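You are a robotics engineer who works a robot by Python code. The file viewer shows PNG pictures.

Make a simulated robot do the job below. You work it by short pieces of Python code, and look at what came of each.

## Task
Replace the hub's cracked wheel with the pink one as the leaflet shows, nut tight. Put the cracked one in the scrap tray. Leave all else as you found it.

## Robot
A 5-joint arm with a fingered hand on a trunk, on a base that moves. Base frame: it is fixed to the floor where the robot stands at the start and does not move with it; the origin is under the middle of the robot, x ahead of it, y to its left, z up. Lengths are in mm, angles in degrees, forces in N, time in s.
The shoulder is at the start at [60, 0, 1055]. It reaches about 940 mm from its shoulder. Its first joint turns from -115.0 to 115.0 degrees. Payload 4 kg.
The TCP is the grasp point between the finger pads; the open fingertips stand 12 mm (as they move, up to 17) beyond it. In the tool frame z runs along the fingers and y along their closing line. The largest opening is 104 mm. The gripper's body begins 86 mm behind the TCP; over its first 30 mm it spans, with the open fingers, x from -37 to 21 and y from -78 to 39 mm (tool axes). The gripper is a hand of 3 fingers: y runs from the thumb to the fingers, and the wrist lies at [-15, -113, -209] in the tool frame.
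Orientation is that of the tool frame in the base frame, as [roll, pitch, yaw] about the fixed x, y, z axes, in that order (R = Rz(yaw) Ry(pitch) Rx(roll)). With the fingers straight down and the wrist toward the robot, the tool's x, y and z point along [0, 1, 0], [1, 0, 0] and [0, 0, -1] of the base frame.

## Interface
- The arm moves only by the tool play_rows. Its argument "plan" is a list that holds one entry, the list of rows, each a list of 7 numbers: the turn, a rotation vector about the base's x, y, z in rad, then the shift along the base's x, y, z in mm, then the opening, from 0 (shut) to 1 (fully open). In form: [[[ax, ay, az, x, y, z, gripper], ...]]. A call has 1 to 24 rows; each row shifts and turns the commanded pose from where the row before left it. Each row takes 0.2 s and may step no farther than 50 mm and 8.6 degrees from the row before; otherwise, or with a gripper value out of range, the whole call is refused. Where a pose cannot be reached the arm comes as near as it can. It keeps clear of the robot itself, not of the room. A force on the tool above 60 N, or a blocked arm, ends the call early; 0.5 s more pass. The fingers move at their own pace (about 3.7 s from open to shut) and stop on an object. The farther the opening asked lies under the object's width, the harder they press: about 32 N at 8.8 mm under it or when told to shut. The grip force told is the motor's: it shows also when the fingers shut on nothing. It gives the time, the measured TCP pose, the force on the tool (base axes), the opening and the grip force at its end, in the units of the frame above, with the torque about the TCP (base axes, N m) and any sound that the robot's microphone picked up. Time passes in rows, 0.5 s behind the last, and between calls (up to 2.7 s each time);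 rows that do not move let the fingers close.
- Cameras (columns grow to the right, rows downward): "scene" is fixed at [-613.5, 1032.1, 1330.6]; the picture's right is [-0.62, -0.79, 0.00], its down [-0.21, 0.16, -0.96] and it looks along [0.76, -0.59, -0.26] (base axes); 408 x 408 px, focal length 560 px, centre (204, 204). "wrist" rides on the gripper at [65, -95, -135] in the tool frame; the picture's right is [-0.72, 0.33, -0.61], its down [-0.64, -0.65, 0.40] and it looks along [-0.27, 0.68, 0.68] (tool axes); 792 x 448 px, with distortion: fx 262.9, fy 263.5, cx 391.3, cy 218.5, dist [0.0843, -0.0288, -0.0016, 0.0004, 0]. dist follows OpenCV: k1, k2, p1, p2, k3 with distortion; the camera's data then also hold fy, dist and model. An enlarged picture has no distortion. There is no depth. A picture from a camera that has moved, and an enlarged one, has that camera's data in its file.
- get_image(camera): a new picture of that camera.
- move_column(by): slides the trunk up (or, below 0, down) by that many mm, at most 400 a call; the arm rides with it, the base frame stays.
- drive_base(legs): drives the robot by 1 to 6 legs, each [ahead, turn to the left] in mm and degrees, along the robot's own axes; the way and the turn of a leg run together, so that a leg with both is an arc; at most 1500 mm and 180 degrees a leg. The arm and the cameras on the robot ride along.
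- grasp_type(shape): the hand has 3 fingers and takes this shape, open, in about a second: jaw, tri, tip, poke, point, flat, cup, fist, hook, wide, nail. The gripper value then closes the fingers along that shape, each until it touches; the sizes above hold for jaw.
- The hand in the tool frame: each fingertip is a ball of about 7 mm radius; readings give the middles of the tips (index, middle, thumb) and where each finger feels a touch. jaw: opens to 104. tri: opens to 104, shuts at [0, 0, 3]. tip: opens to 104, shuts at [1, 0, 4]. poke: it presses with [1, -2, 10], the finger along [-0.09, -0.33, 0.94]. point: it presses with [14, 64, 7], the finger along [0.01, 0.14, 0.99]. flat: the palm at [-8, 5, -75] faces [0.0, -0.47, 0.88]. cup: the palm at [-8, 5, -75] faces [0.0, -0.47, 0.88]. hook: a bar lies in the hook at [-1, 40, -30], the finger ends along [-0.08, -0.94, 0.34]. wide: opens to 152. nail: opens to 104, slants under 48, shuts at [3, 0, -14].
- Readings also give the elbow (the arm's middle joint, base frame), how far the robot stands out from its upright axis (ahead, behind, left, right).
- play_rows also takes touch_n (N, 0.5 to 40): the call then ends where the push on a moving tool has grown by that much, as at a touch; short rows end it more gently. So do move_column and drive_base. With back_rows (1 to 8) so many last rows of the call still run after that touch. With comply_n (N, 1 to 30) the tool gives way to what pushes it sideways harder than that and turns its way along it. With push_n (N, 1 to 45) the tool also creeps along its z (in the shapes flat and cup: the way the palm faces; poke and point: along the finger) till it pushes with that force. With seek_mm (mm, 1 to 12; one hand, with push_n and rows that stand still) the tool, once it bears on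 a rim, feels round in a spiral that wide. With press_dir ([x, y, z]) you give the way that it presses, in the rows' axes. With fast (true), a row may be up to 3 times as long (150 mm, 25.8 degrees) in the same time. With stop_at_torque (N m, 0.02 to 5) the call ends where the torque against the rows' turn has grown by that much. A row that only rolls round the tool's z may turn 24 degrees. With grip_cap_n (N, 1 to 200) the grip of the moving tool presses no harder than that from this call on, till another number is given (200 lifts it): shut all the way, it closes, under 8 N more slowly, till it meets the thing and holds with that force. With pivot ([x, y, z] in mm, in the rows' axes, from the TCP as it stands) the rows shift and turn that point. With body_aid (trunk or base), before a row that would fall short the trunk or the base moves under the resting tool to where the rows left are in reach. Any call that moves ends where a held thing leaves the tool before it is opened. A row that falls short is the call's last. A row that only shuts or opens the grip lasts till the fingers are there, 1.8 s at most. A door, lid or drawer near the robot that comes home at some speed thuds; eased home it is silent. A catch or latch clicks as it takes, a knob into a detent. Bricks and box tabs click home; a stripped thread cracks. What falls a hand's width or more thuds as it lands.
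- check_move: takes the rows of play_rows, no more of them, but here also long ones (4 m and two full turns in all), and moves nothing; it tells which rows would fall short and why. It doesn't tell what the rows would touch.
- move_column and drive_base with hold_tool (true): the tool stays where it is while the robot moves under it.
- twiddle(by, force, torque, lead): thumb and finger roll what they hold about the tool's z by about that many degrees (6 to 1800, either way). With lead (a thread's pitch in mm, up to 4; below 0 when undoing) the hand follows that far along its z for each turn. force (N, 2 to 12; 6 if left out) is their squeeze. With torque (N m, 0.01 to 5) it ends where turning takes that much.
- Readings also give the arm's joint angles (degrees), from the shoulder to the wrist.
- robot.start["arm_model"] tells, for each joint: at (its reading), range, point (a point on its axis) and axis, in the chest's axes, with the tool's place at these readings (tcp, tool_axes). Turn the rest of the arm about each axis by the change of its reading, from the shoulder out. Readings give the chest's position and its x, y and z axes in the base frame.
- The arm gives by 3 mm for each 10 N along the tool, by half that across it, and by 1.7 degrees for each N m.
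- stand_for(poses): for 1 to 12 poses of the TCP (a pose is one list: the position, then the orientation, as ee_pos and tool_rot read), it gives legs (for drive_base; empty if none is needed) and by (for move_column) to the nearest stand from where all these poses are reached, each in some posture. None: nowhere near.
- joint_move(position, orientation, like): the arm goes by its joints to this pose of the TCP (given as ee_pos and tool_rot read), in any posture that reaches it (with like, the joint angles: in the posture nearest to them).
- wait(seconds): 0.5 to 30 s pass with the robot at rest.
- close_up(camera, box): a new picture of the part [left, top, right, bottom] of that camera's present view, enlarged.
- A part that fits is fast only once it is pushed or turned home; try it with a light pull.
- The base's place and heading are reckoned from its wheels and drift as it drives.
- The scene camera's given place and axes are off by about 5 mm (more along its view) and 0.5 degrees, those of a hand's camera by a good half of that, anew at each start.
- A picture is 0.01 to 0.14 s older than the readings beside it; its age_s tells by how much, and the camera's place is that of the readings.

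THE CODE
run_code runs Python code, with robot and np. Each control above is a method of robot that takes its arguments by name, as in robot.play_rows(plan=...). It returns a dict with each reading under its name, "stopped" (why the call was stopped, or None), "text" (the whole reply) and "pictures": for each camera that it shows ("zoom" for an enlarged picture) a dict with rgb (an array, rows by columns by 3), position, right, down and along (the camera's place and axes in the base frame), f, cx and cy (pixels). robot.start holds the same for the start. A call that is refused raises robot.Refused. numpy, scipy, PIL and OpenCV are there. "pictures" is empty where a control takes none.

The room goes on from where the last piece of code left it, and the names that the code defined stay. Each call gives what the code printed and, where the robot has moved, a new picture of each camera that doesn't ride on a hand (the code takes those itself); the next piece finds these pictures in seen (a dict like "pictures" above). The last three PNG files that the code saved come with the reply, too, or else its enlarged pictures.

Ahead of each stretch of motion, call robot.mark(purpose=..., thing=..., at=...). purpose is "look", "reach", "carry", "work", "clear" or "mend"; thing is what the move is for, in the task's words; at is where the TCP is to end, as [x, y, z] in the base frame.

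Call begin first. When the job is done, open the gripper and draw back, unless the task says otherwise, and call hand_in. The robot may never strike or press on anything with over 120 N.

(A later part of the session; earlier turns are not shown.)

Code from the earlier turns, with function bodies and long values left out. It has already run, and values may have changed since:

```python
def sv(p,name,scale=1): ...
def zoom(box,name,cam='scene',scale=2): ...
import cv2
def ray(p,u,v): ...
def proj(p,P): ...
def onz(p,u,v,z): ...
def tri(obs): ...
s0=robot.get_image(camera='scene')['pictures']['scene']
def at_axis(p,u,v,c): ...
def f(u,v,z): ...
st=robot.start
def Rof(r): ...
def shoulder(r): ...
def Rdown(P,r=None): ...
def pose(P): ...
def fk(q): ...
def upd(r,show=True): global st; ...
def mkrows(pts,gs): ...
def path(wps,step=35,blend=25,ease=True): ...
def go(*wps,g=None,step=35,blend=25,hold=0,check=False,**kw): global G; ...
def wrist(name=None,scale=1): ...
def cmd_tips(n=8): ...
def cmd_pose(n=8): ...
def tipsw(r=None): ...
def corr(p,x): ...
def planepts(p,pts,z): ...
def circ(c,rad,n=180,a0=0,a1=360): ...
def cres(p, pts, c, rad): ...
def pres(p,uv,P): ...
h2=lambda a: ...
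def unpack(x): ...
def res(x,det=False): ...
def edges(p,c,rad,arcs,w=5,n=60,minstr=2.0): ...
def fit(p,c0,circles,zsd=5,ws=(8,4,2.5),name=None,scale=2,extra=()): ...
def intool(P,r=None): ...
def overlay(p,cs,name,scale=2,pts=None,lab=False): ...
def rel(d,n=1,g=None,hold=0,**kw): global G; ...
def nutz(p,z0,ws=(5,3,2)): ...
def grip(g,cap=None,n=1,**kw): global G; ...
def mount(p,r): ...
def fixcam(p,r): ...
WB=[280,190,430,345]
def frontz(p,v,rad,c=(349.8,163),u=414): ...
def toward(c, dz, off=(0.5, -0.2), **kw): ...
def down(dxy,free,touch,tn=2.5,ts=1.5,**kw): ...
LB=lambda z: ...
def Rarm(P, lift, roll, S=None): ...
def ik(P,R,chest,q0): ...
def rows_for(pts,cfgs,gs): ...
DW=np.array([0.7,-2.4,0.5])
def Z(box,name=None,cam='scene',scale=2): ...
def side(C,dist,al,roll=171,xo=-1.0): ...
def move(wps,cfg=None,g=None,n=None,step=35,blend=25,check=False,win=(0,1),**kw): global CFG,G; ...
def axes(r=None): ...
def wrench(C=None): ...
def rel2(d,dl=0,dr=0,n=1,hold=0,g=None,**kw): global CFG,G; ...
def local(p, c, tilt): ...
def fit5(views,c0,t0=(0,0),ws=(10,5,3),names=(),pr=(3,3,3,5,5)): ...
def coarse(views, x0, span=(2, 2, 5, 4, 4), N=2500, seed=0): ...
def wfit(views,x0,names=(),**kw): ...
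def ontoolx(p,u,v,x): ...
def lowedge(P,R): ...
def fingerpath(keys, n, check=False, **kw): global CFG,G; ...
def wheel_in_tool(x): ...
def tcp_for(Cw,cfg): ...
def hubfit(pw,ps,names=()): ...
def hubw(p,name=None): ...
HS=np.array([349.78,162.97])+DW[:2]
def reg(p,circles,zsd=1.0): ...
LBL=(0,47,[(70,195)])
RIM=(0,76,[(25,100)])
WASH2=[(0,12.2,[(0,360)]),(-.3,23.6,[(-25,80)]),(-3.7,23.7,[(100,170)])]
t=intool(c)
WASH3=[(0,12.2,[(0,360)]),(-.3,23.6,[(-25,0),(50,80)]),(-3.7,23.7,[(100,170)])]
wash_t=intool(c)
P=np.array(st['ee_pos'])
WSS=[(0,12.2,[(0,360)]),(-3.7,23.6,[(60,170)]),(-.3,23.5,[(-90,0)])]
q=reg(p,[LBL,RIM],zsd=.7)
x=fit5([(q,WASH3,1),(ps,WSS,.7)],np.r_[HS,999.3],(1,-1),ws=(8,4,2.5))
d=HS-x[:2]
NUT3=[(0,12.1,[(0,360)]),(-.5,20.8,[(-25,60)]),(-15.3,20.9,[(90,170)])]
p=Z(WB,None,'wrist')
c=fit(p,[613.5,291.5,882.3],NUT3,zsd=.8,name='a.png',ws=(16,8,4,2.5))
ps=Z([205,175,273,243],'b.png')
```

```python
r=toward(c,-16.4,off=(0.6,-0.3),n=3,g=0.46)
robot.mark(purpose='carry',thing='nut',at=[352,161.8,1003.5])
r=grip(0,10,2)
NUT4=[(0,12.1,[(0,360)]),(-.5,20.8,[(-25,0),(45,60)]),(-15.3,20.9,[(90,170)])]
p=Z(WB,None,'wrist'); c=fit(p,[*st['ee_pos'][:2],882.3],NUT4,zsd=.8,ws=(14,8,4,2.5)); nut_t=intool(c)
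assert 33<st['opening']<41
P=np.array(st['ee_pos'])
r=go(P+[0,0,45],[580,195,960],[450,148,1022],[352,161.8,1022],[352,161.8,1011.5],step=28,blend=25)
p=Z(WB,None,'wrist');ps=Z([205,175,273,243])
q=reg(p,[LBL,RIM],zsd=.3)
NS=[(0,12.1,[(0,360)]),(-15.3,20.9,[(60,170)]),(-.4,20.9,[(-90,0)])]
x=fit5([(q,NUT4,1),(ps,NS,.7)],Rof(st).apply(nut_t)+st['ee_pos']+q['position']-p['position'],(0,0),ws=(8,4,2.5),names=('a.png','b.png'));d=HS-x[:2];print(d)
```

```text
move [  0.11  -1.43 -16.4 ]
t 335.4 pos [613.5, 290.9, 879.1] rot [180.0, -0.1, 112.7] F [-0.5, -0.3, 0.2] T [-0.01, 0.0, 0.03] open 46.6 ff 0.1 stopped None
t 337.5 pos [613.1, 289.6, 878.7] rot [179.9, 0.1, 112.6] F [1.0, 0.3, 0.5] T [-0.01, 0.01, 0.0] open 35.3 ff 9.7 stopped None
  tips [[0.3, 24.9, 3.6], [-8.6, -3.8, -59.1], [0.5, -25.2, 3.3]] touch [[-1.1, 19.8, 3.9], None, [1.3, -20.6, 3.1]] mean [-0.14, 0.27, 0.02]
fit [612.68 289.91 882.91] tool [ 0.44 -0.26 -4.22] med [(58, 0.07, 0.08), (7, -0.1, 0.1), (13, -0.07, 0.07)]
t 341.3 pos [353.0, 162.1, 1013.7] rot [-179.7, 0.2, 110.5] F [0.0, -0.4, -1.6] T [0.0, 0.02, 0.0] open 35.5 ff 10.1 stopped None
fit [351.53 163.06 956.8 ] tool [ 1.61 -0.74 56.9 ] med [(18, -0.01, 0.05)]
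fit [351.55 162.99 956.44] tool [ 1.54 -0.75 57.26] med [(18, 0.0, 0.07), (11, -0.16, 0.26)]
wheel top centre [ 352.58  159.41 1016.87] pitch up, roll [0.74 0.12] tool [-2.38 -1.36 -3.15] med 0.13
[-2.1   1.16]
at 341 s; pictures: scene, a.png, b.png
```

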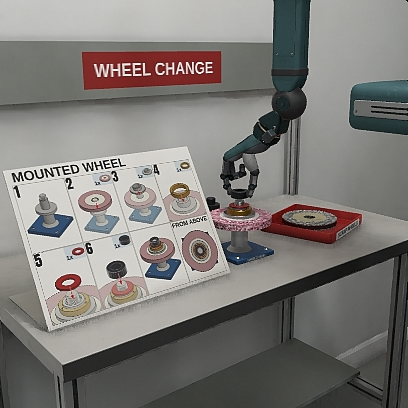

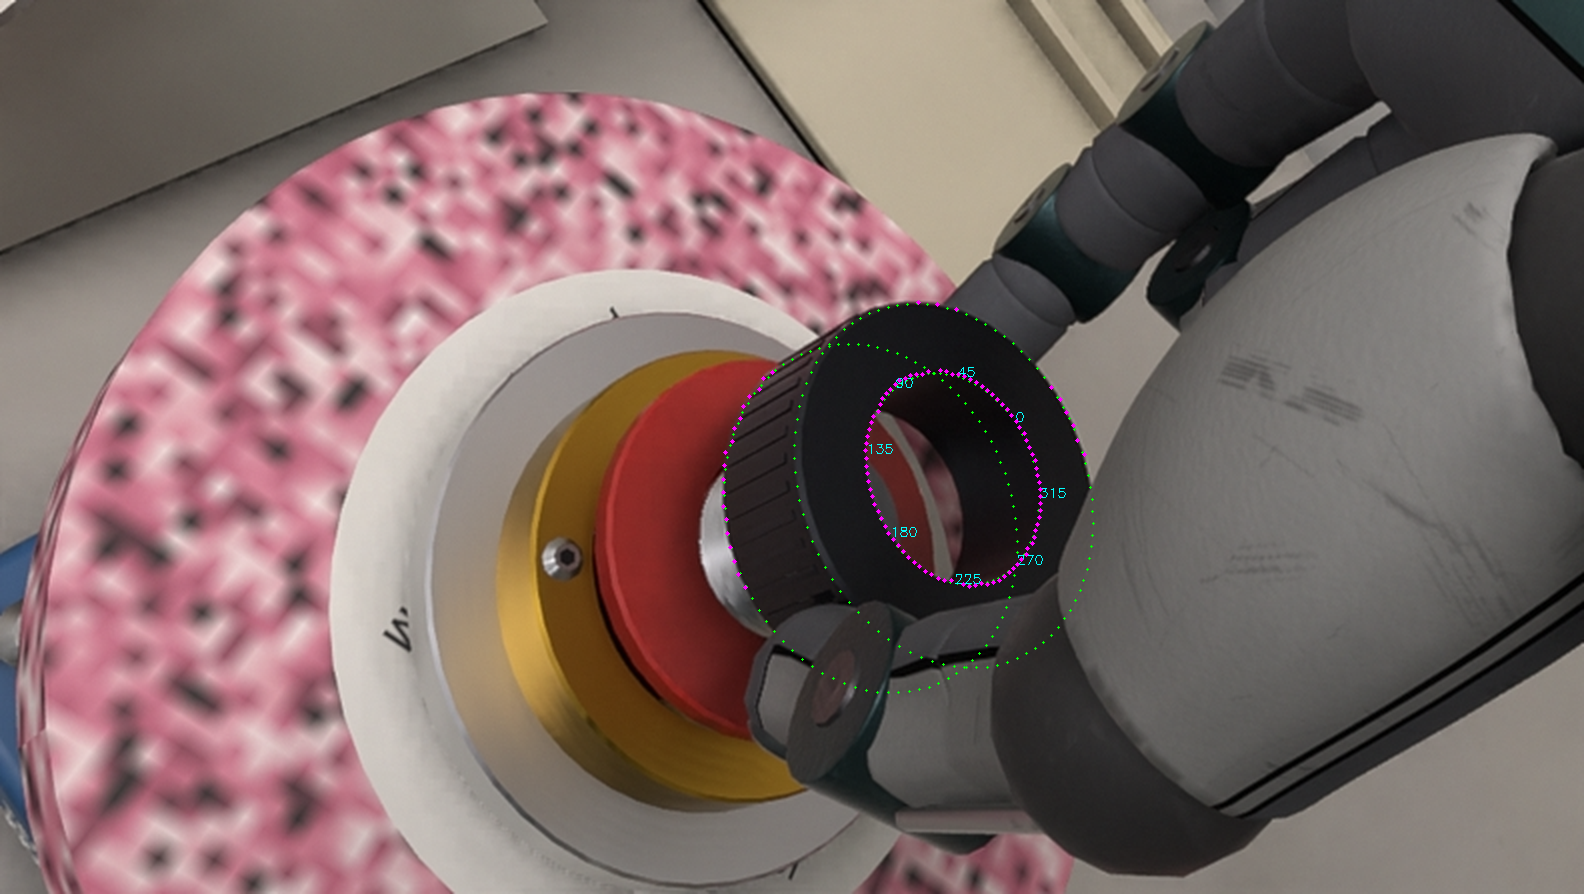

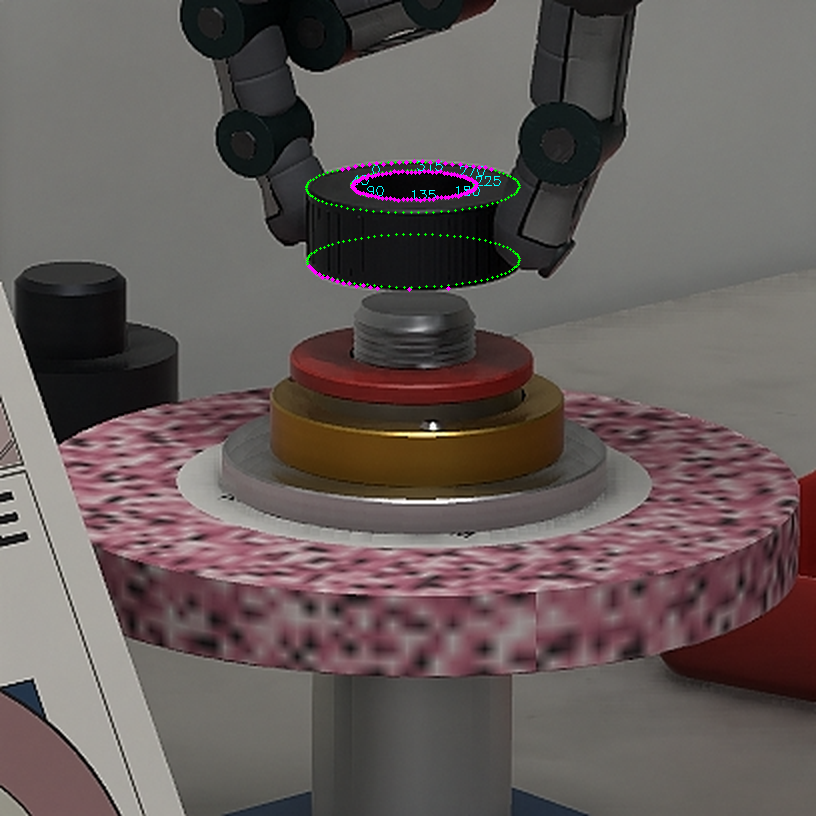

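```python
r=rel([-1.9,1.1,-5.3])
def nutfit(z0,names=()):
    p=Z(WB,None,'wrist');ps=Z([205,175,273,243]);q=reg(p,[LBL,RIM],zsd=.3)
    x=fit5([(q,NUT4,1),(ps,NS,.7)],np.r_[HS,z0],(0,0),ws=(10,5,2.5),names=names);print('offset',HS-x[:2],'in tool',intool(x[:3]-(q['position']-p['position'])));return x
x=nutfit(1011.6);d=HS-x[:2]
assert np.linalg.norm(d)<2.5
r=down(d*.7,1.0,7,tn=4,ts=1.0)
x=nutfit(1007.3,('a.png','b.png'))
```

```text
t 342.0 pos [352.6, 162.5, 1008.2] rot [-179.7, 0.1, 110.5] F [-0.7, -0.7, -1.0] T [-0.02, -0.02, 0.01] open 35.5 ff 9.7 stopped None
fit [351.96 162.85 956.8 ] tool [ 0.64 -0.21 51.41] med [(19, -0.01, 0.07)]
fit [352.   162.76 956.51] tool [ 0.55 -0.2  51.69] med [(19, -0.0, 0.07), (10, -0.23, 0.23)]
wheel top centre [ 351.14  160.29 1012.14] pitch up, roll [0.74 0.25] tool [-1.57 -2.16 -3.93] med 0.08
offset [-0.66  0.28] in tool [-0.05  0.03 -3.65]
t 343.9 pos [350.5, 162.2, 1003.2] rot [-179.8, 0.1, 110.5] F [-0.3, 0.0, 1.3] T [0.0, -0.06, -0.03] open 35.6 ff 10.0 stopped stopped in row 7: the force on the tool changed by as much as was asked; the commanded pose now lies on the row's line, as far along as the tool got
fit [350.46 161.66 956.79] tool [-0.41 -0.06 46.41] med [(18, 0.0, 0.08)]
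fit [350.48 161.54 956.52] tool [-0.53 -0.09 46.68] med [(18, 0.02, 0.06), (9, -0.22, 0.22)]
wheel top centre [ 350.57  160.9  1007.18] pitch up, roll [0.24 0.55] tool [-1.25 -0.4  -3.98] med 0.11
offset [-0.09 -0.33] in tool [-0.34 -0.07 -3.7 ]
at 344 s; pictures: scene, a.png, b.png
```

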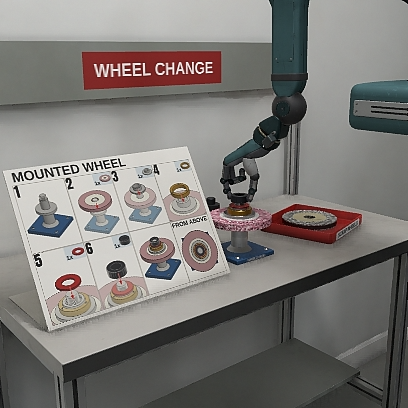

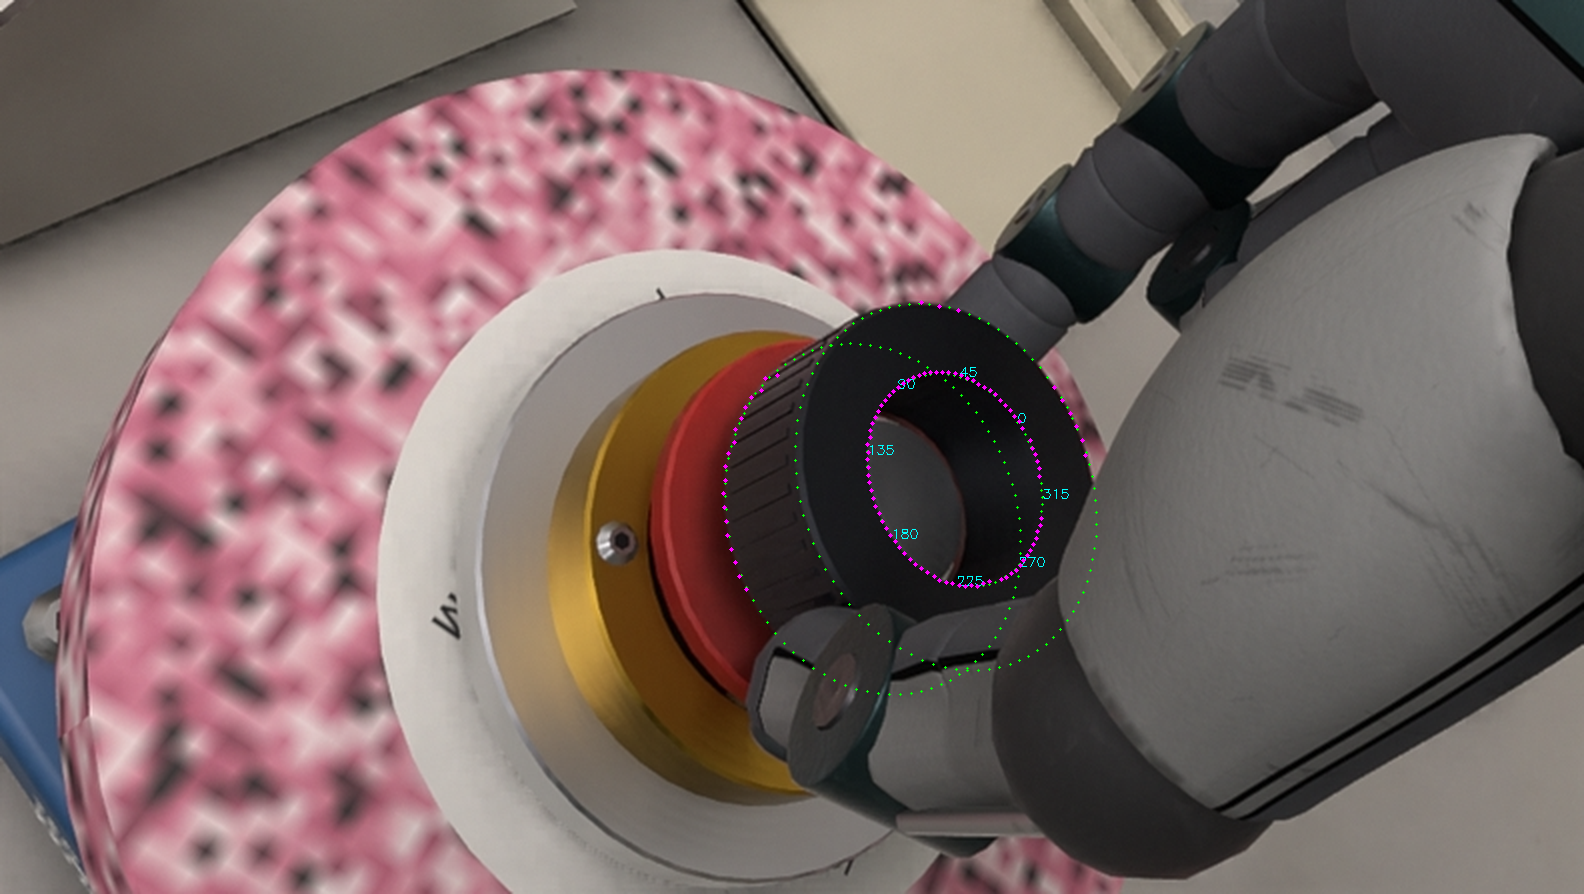

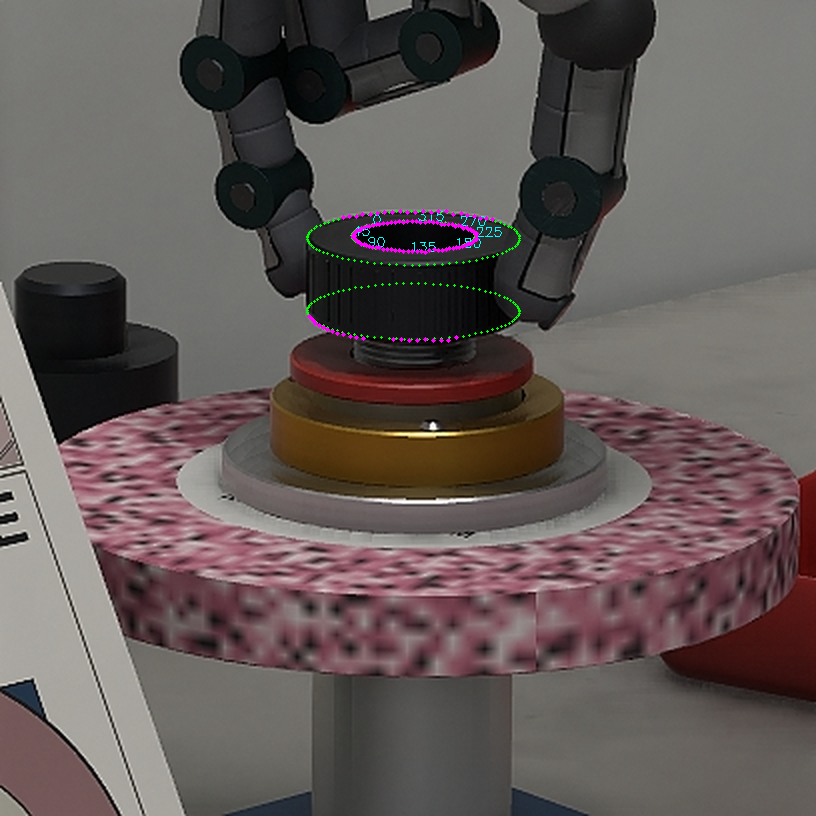

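```python
robot.mark(purpose='work',thing='nut',at=[351,162,997])
def nz(z0,name=None):
    ps=Z([205,175,273,243],name);q=dict(ps);q['position']=ps['position']-DW;return nutz(q,z0)
print(nz(1006.8))
r=upd(robot.twiddle(by=180,force=6)); print(r['fingers rolled'],r['strokes'],r.get('sound'));tot=r['fingers rolled']
c=nz(1006.2,'b.png');print(tot,c);zn=c[2]
p=Z(WB,'a.png','wrist')
```

```text
[ 349.78  162.98 1006.69]
t 356.7 pos [350.2, 162.0, 1003.3] rot [-179.7, 0.1, 110.5] F [0.1, 0.4, -0.1] T [0.0, 0.03, -0.04] open 43.2 ff 0.2 stopped None
179.0 6 None
179.0 [ 349.79  162.98 1005.71]
at 357 s; pictures: scene, b.png, a.png
```

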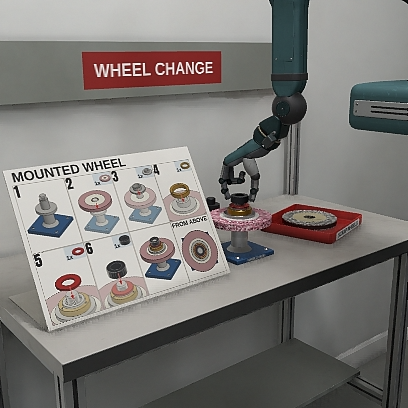

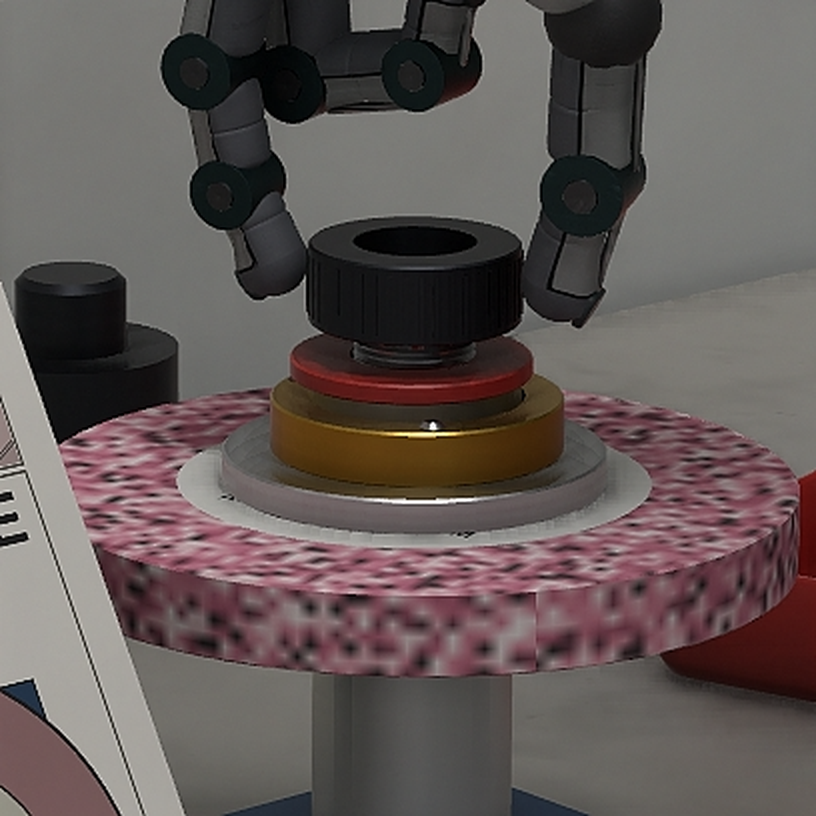

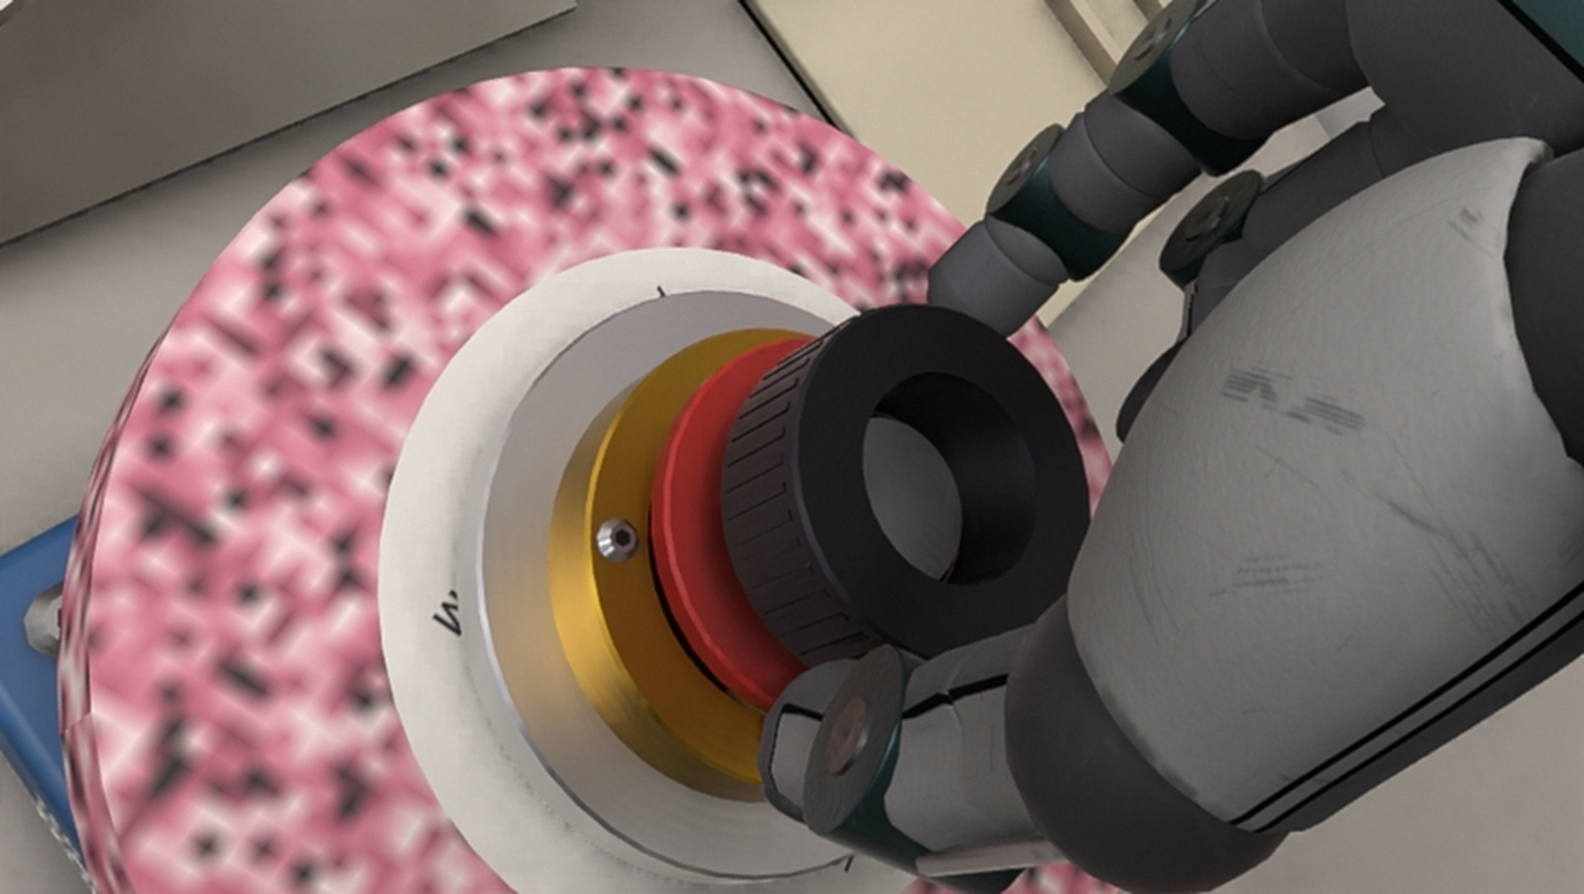

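```python
for i in range(4):
    if i==1: r=rel([0.3,0,-5.8],g=0.45)
    by=min(315,(zn-999.33)/2.04*360)
    if by<20: break
    r=upd(robot.twiddle(by=float(by),force=8)); tot+=r['fingers rolled']
    ze=zn-r['fingers rolled']/360*2.04
    c=nz(ze,'b.png');zn=c[2];print(r['fingers rolled'],r['strokes'],r.get('sound'),tot,c,ze)
    if r['stopped'] or abs(zn-ze)>0.3: break
p=Z(WB,'a.png','wrist')
```

```text
t 377.2 pos [350.1, 162.1, 1002.9] rot [-179.7, 0.1, 110.5] F [0.2, 0.2, -0.1] T [-0.03, 0.02, -0.05] open 43.2 ff 0.1 stopped None
312.0 9 None 491.0 [ 349.78  162.98 1003.89] 1003.9395739348341
t 377.9 pos [352.2, 163.3, 997.6] rot [-179.7, 0.1, 110.5] F [-0.2, -0.2, -0.8] T [-0.02, -0.02, 0.01] open 45.4 ff 0.0 stopped None
t 400.6 pos [352.6, 163.6, 997.8] rot [-179.7, 0.1, 110.5] F [-0.2, 0.3, 0.1] T [0.0, 0.0, 0.01] open 34.0 ff 0.0 stopped None
317.0 10 None 808.0 [ 349.77  162.96 1002.09] 1002.0887810956292
t 423.2 pos [352.4, 163.2, 996.7] rot [-179.7, 0.1, 110.5] F [0.6, -0.4, 0.3] T [0.0, 0.01, 0.01] open 38.0 ff 0.0 stopped None
316.0 10 None 1124.0 [ 349.78  162.98 1000.29] 1000.3039963209809
t 438.4 pos [352.3, 163.1, 996.7] rot [-179.7, 0.1, 110.5] F [0.3, -0.1, -0.3] T [-0.02, -0.01, 0.0] open 38.8 ff 0.1 stopped None
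171.0 6 None 1295.0 [349.78 162.98 999.31] 999.3177240463431
at 438 s; pictures: scene, b.png, a.png
```

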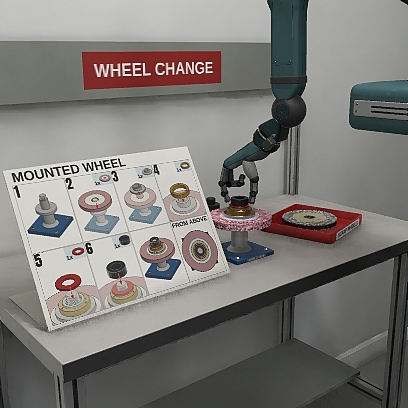

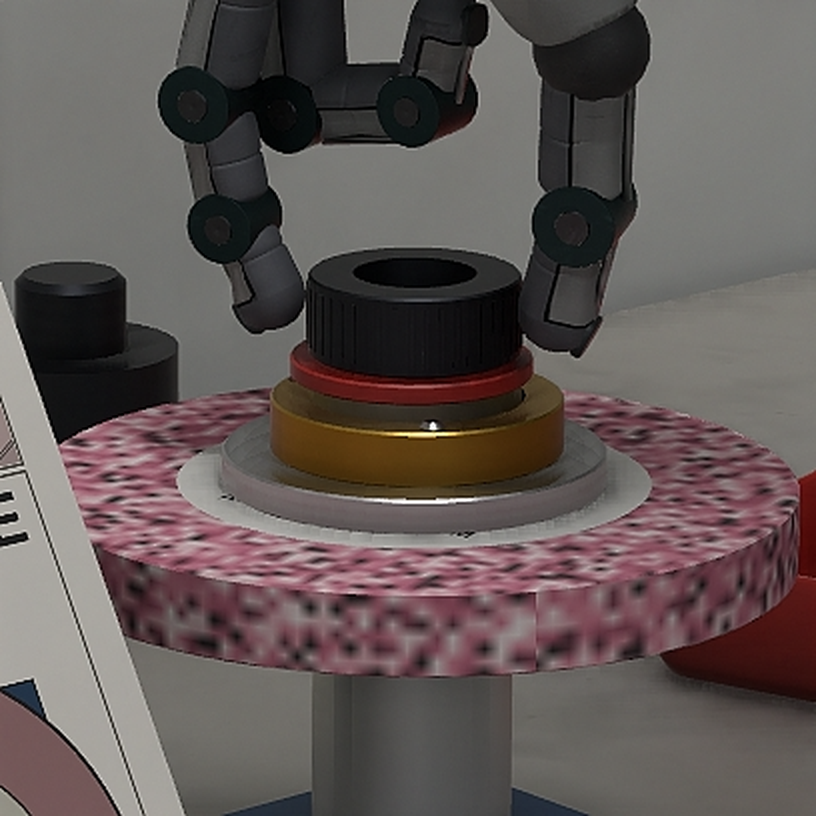

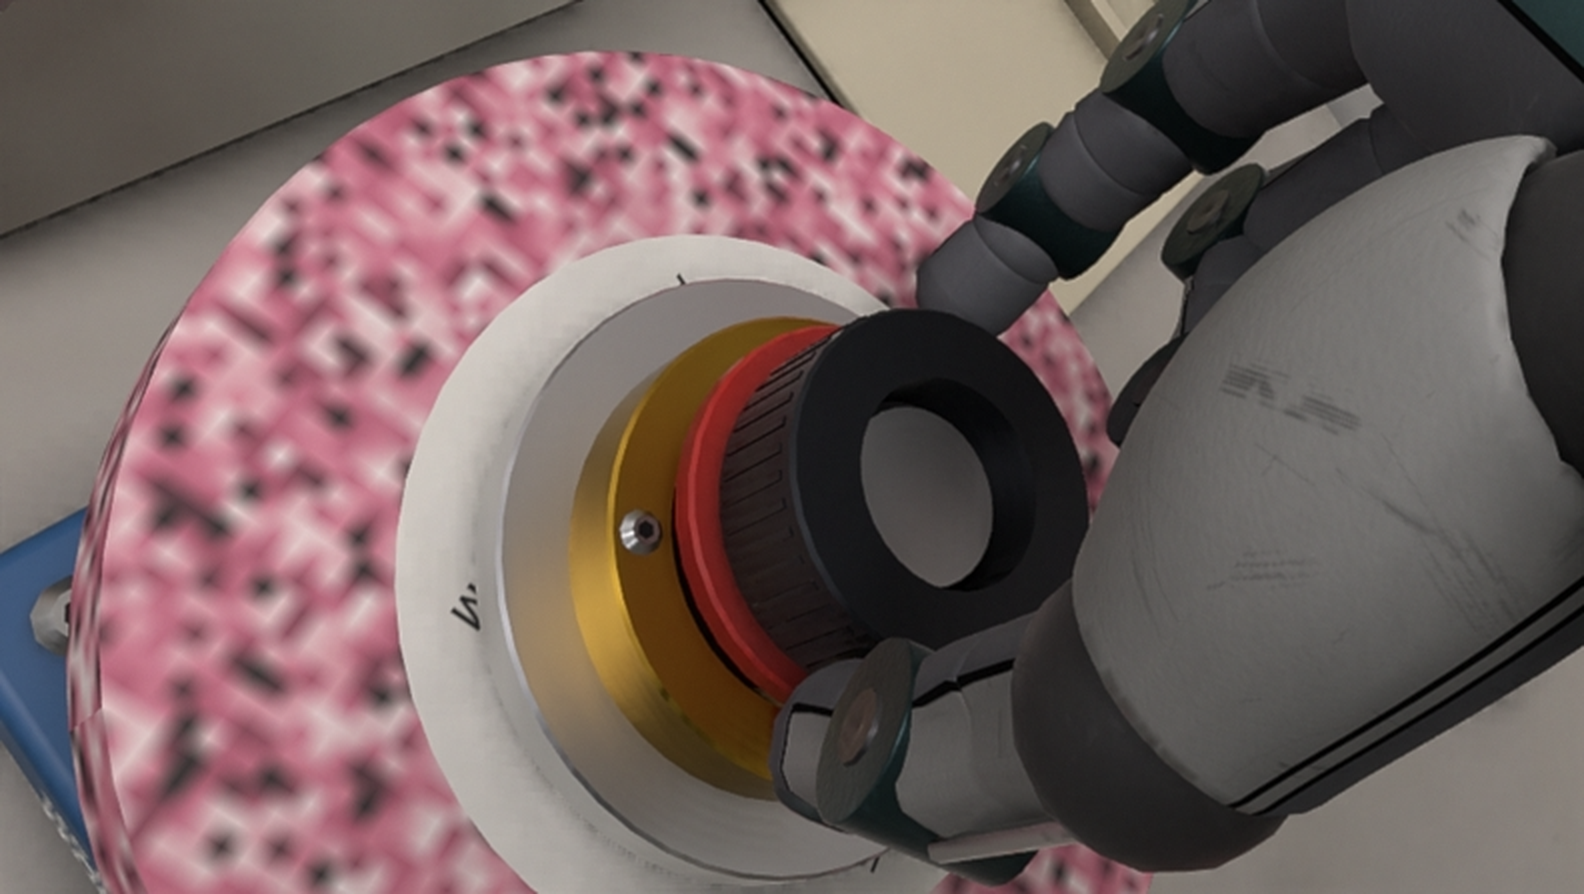

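```python
r=upd(robot.twiddle(by=75,force=12)); print(r['text'])
c=nz(999.1,'b.png');print(c)
p=Z(WB,'a.png','wrist')
```

```text
t 447.3 pos [352.4, 163.1, 996.7] rot [-179.7, 0.1, 110.5] F [-1.1, 0.2, -0.4] T [0.0, 0.0, -0.01] open 45.8 ff 0.1 stopped it turns too hard, or the strokes slip, at about 0.45 N m
time: 447.3
ee_pos: [352.4, 163.1, 996.7]
tool_rot: [-179.7, 0.1, 110.5]
ft_force: [-1.1, 0.2, -0.4]
mean force: [-1.01, -0.62, -0.04]
ft_torque: [0.0, 0.0, -0.01]
opening: 45.8
finger_force: 0.1
shape: tip
fingertips: [[5.3, 28.7, 3.9], [-7.8, -2.7, -50.9], [-4.9, -29.8, 3.1]]
joint angles: [-20.5, 51.3, 0.0, 130.6, 0.0, -38.7, -0.1]
elbow: [226.5, 100.6, 1561.7]
trunk travel left (down, up): [-892.0, 98.0]
robot x, y, heading: [-104.4, 2.1, -0.0]
stands out: [504.0, 286.0, 326.0, 326.0]
chest position: [-103.5, -0.8, 1379.2]
chest axes: [[1.0, -0.0013, 0.0], [0.0013, 1.0, -0.0001], [0.0, 0.0001, 1.0]]
fingers rolled: 57.0
strokes: 3
stopped: it turns too hard, or the strokes slip, at about 0.45 N m
[349.77 162.97 999.18]
at 447 s; pictures: scene, b.png, a.png
```

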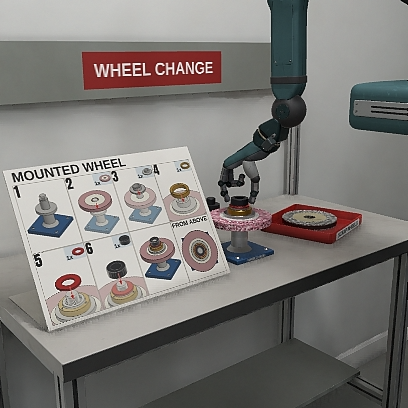

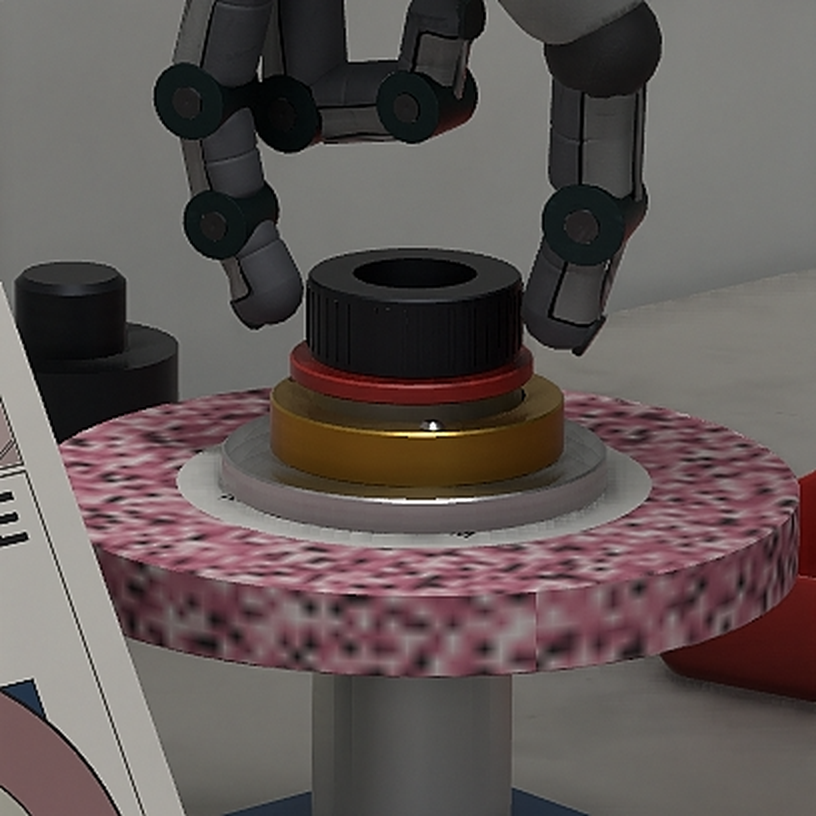

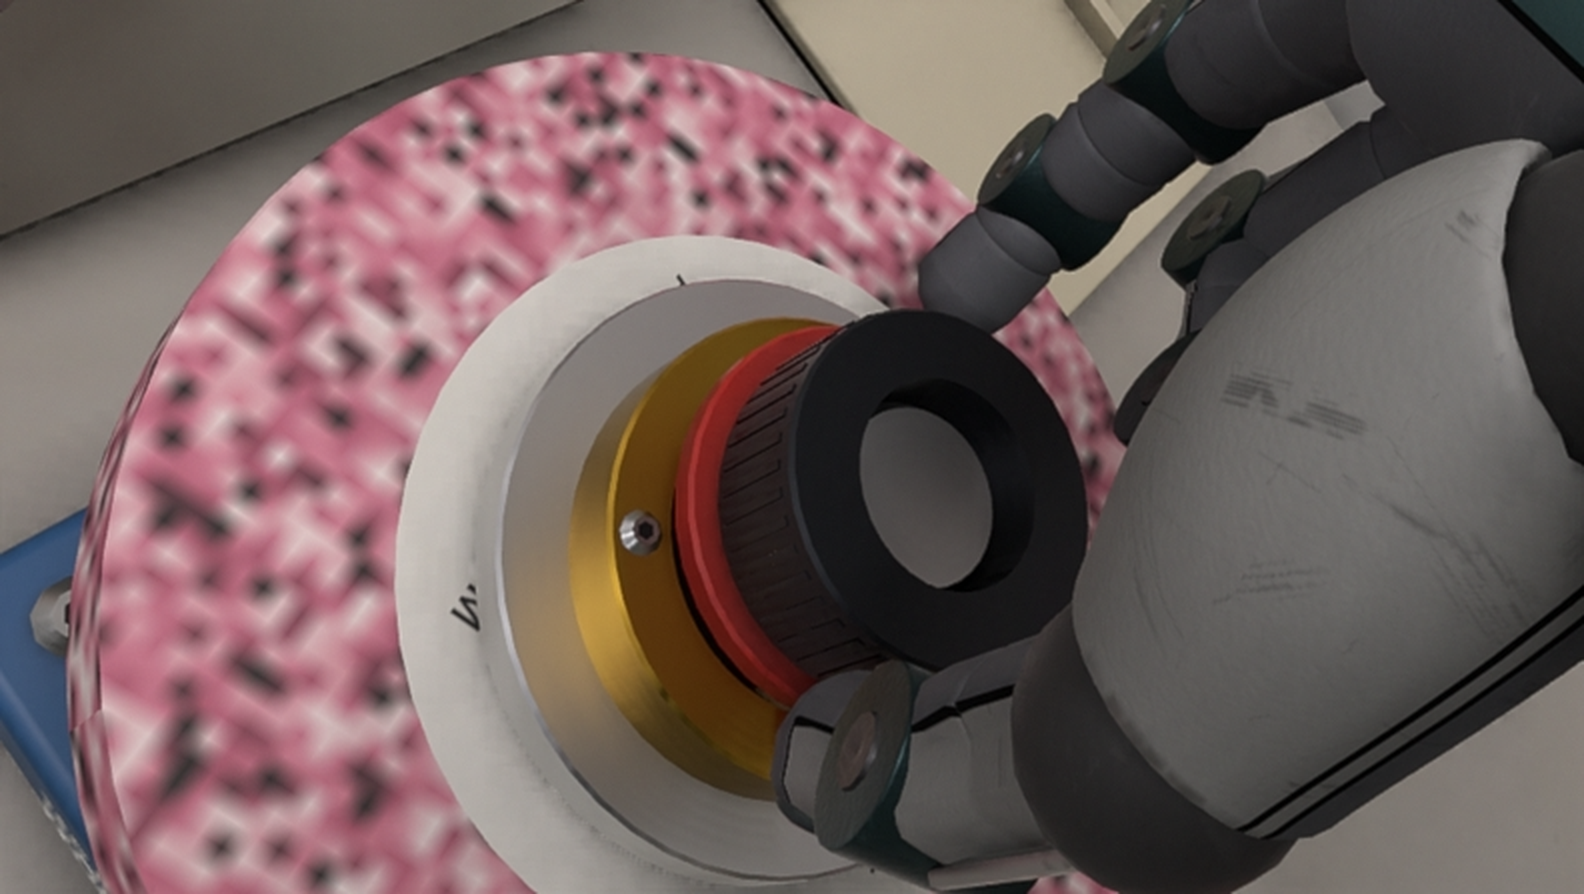

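```python
from scipy.optimize import brentq
P=np.array(st['ee_pos']);Cc=P+Rdown(P).apply([0,0,3.5])
rows=[];Rp=Rarm(P,0,0);Pp=P;cfs=[]
for ro in np.arange(2,25,2.):
    li=brentq(lambda l:Rarm(P,l,ro).apply([0,1,0])[2],-20,20);Q=P
    for _ in range(4):R=Rarm(Q,li,ro);Q=Cc-R.apply([0,0,3.5])
    rows.append([float(v) for v in (*(R*Rp.inv()).as_rotvec(),*(Q-Pp),0)]);Rp=R;Pp=Q;cfs.append((li,ro))
print(np.degrees(np.array(rows)[:,:3].sum(0)),robot.check_move(plan=[rows])['text'])
robot.mark(purpose='work',thing='nut',at=[float(v) for v in P])
r=grip(0,200,2)
r=upd(robot.play_rows(plan=[rows],stop_at_torque=0.6)); print(r['text'])
c=nz(999.1,'b.png');print(c)
p=Z(WB,'a.png','wrist')
```

```text
[ 14.7    2.53 -20.82] every row is in reach
fingertips at the last pose, as now bent (base frame): [[380.0, 167.0, 994.0], [348.0, 140.0, 1044.0], [321.0, 157.0, 993.0]]
t 448.8 pos [351.6, 162.0, 997.1] rot [-179.8, 0.1, 110.4] F [-1.7, -2.0, 0.0] T [-0.02, 0.0, -0.08] open 32.2 ff 31.8 stopped None
  tips [[1.2, 24.1, 3.6], [-7.8, -3.2, -53.9], [-0.6, -25.0, 2.6]] touch [[0.8, 19.4, 3.8], None, [0.7, -21.0, 2.9]] mean [-0.47, -0.62, 0.03]
t 452.7 pos [350.1, 166.3, 996.3] rot [179.7, -14.8, 90.8] F [1.4, 3.5, 0.2] T [-0.01, -0.01, 0.58] open 30.8 ff 31.8 stopped None
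time: 452.7
ee_pos: [350.1, 166.3, 996.3]
tool_rot: [179.7, -14.8, 90.8]
ft_force: [1.4, 3.5, 0.2]
ft_torque: [-0.01, -0.01, 0.58]
opening: 30.8
finger_force: 31.8
shape: tip
fingertips: [[1.3, 23.8, 4.0], [-7.7, -2.2, -58.7], [0.8, -23.7, 2.0]]
touch: [[0.2, 20.7, 2.8], -, [1.8, -18.9, 2.9]]
joint angles: [-19.3, 53.4, 0.0, 132.4, 0.0, -45.7, 23.4]
elbow: [235.9, 97.7, 1549.2]
joints allow a turn about the tool's z of: [0.0, 0.0]
trunk travel left (down, up): [-892.0, 98.0]
robot x, y, heading: [-104.4, 2.1, -0.0]
stands out: [501.0, 286.0, 326.0, 326.0]
chest position: [-103.4, -0.0, 1379.2]
chest axes: [[1.0, -0.0013, -0.0003], [0.0013, 1.0, -0.0007], [0.0003, 0.0007, 1.0]]
[349.79 162.99 999.18]
at 453 s; pictures: scene, b.png, a.png
```

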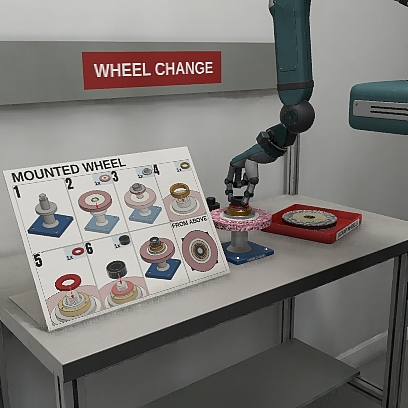

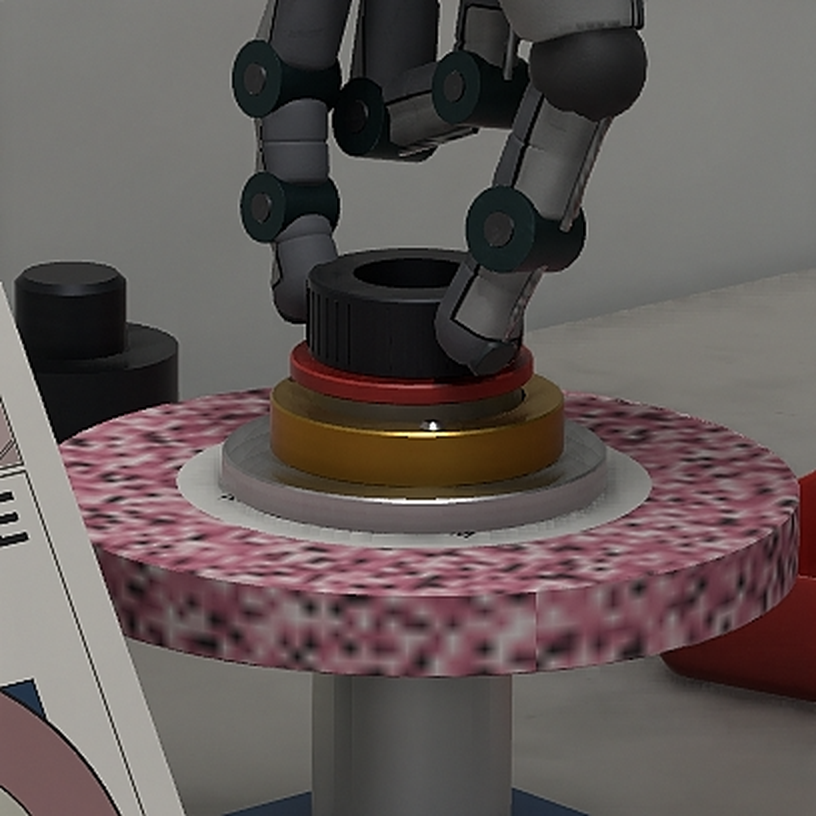

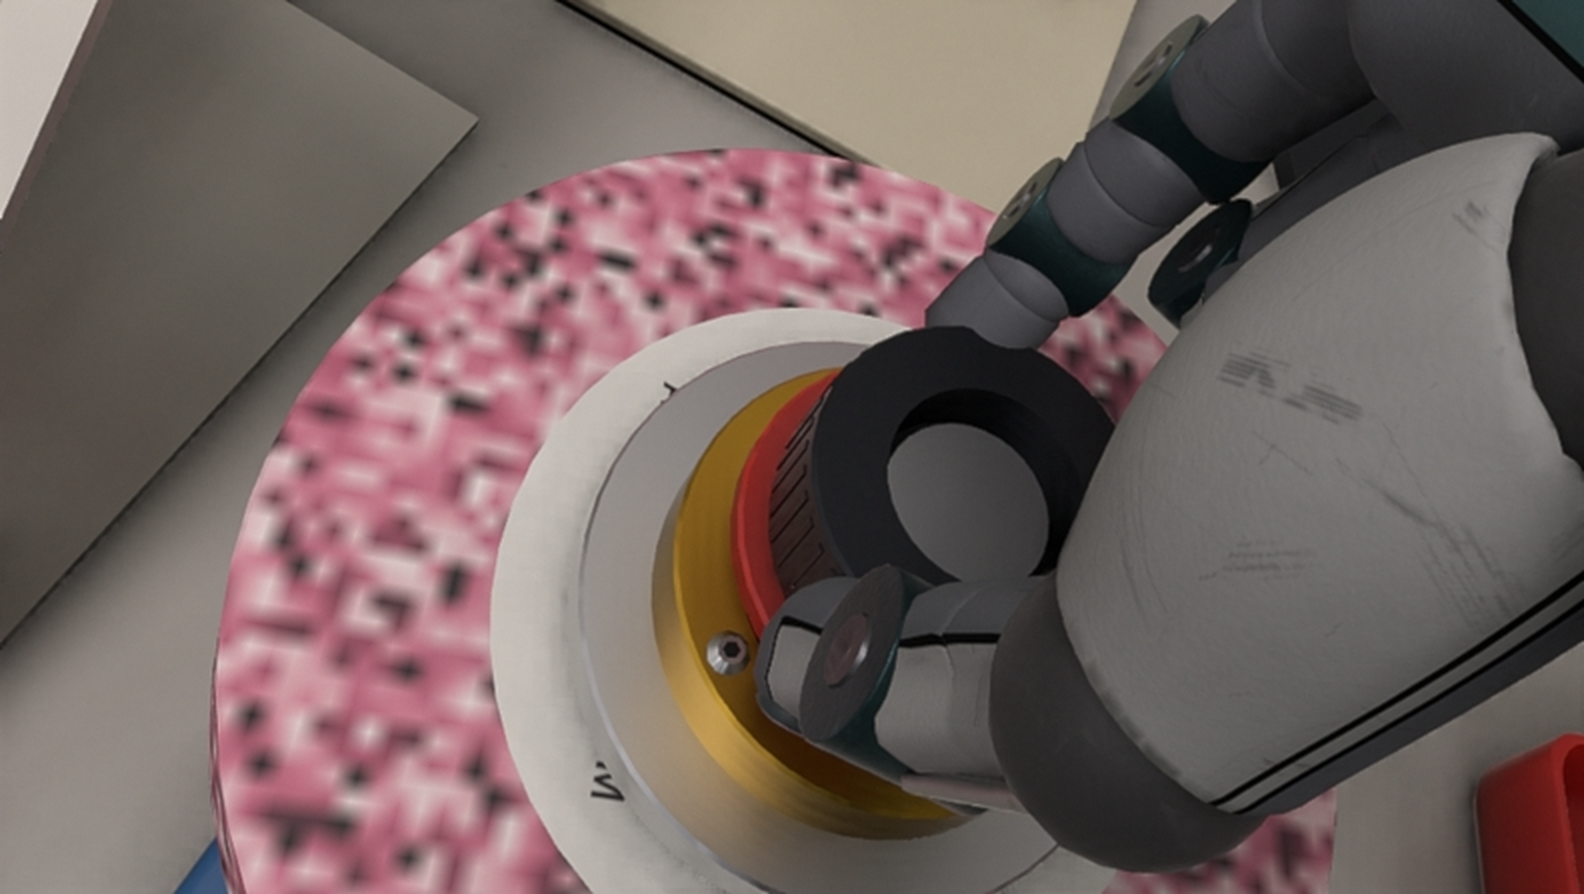

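```python
CFG=list(cfs[-1])
robot.mark(purpose='clear',thing='nut',at=[385,40,1100])
r=grip(0.75)
P=np.array(st['ee_pos']);wps=[P+[0,0,65],[385,40,1100]]
move(wps,[0,0],g=1.0,step=26,win=(.25,1),check=True)
r=move(wps,[0,0],g=1.0,step=26,win=(.25,1))
print(nz(999.1,'b.png')); ps=Z([180,150,380,300],'c.png'); w9=wrist('a.png',2)
s9=robot.get_image(camera='scene')['pictures']['scene']
g0=cv2.cvtColor(s0['rgb'],cv2.COLOR_RGB2GRAY).astype(np.float32);g9=cv2.cvtColor(s9['rgb'],cv2.COLOR_RGB2GRAY).astype(np.float32)
print('leaflet shift px',cv2.phaseCorrelate(g0[150:330,5:190],g9[150:330,5:190]))
```

```text
t 454.5 pos [348.8, 165.6, 996.7] rot [179.7, -14.8, 90.8] F [0.2, -0.2, -0.5] T [0.03, -0.01, 0.02] open 74.4 ff 0.0 stopped None
  tips [[0.8, 47.0, 3.3], [-8.8, -4.3, -48.2], [-0.2, -46.5, 3.3]] touch None mean [0.78, -1.22, 0.27]
9 rows, max turn 2.6371209840190803 every row is in reach
fingertips at the last pose, as now bent (base frame): [[435.0, 38.0, 1097.0], [384.0, 26.0, 1148.0], [341.0, 34.0, 1097.0]]
t 456.8 pos [387.9, 38.4, 1100.5] rot [-179.8, -0.3, 92.6] F [-0.2, -0.6, 0.4] T [0.02, 0.0, 0.01] open 98.3 ff 0.0 stopped None
  q [-3.0, 31.6, 0.0, 136.5, 0.0, -24.9, 0.5]
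[349.77 162.96 999.18]
leaflet shift px ((0.0011070604367660053, -0.005445347050482496), 0.9987688511748005)
at 457 s; pictures: scene, b.png, c.png, a.png
```

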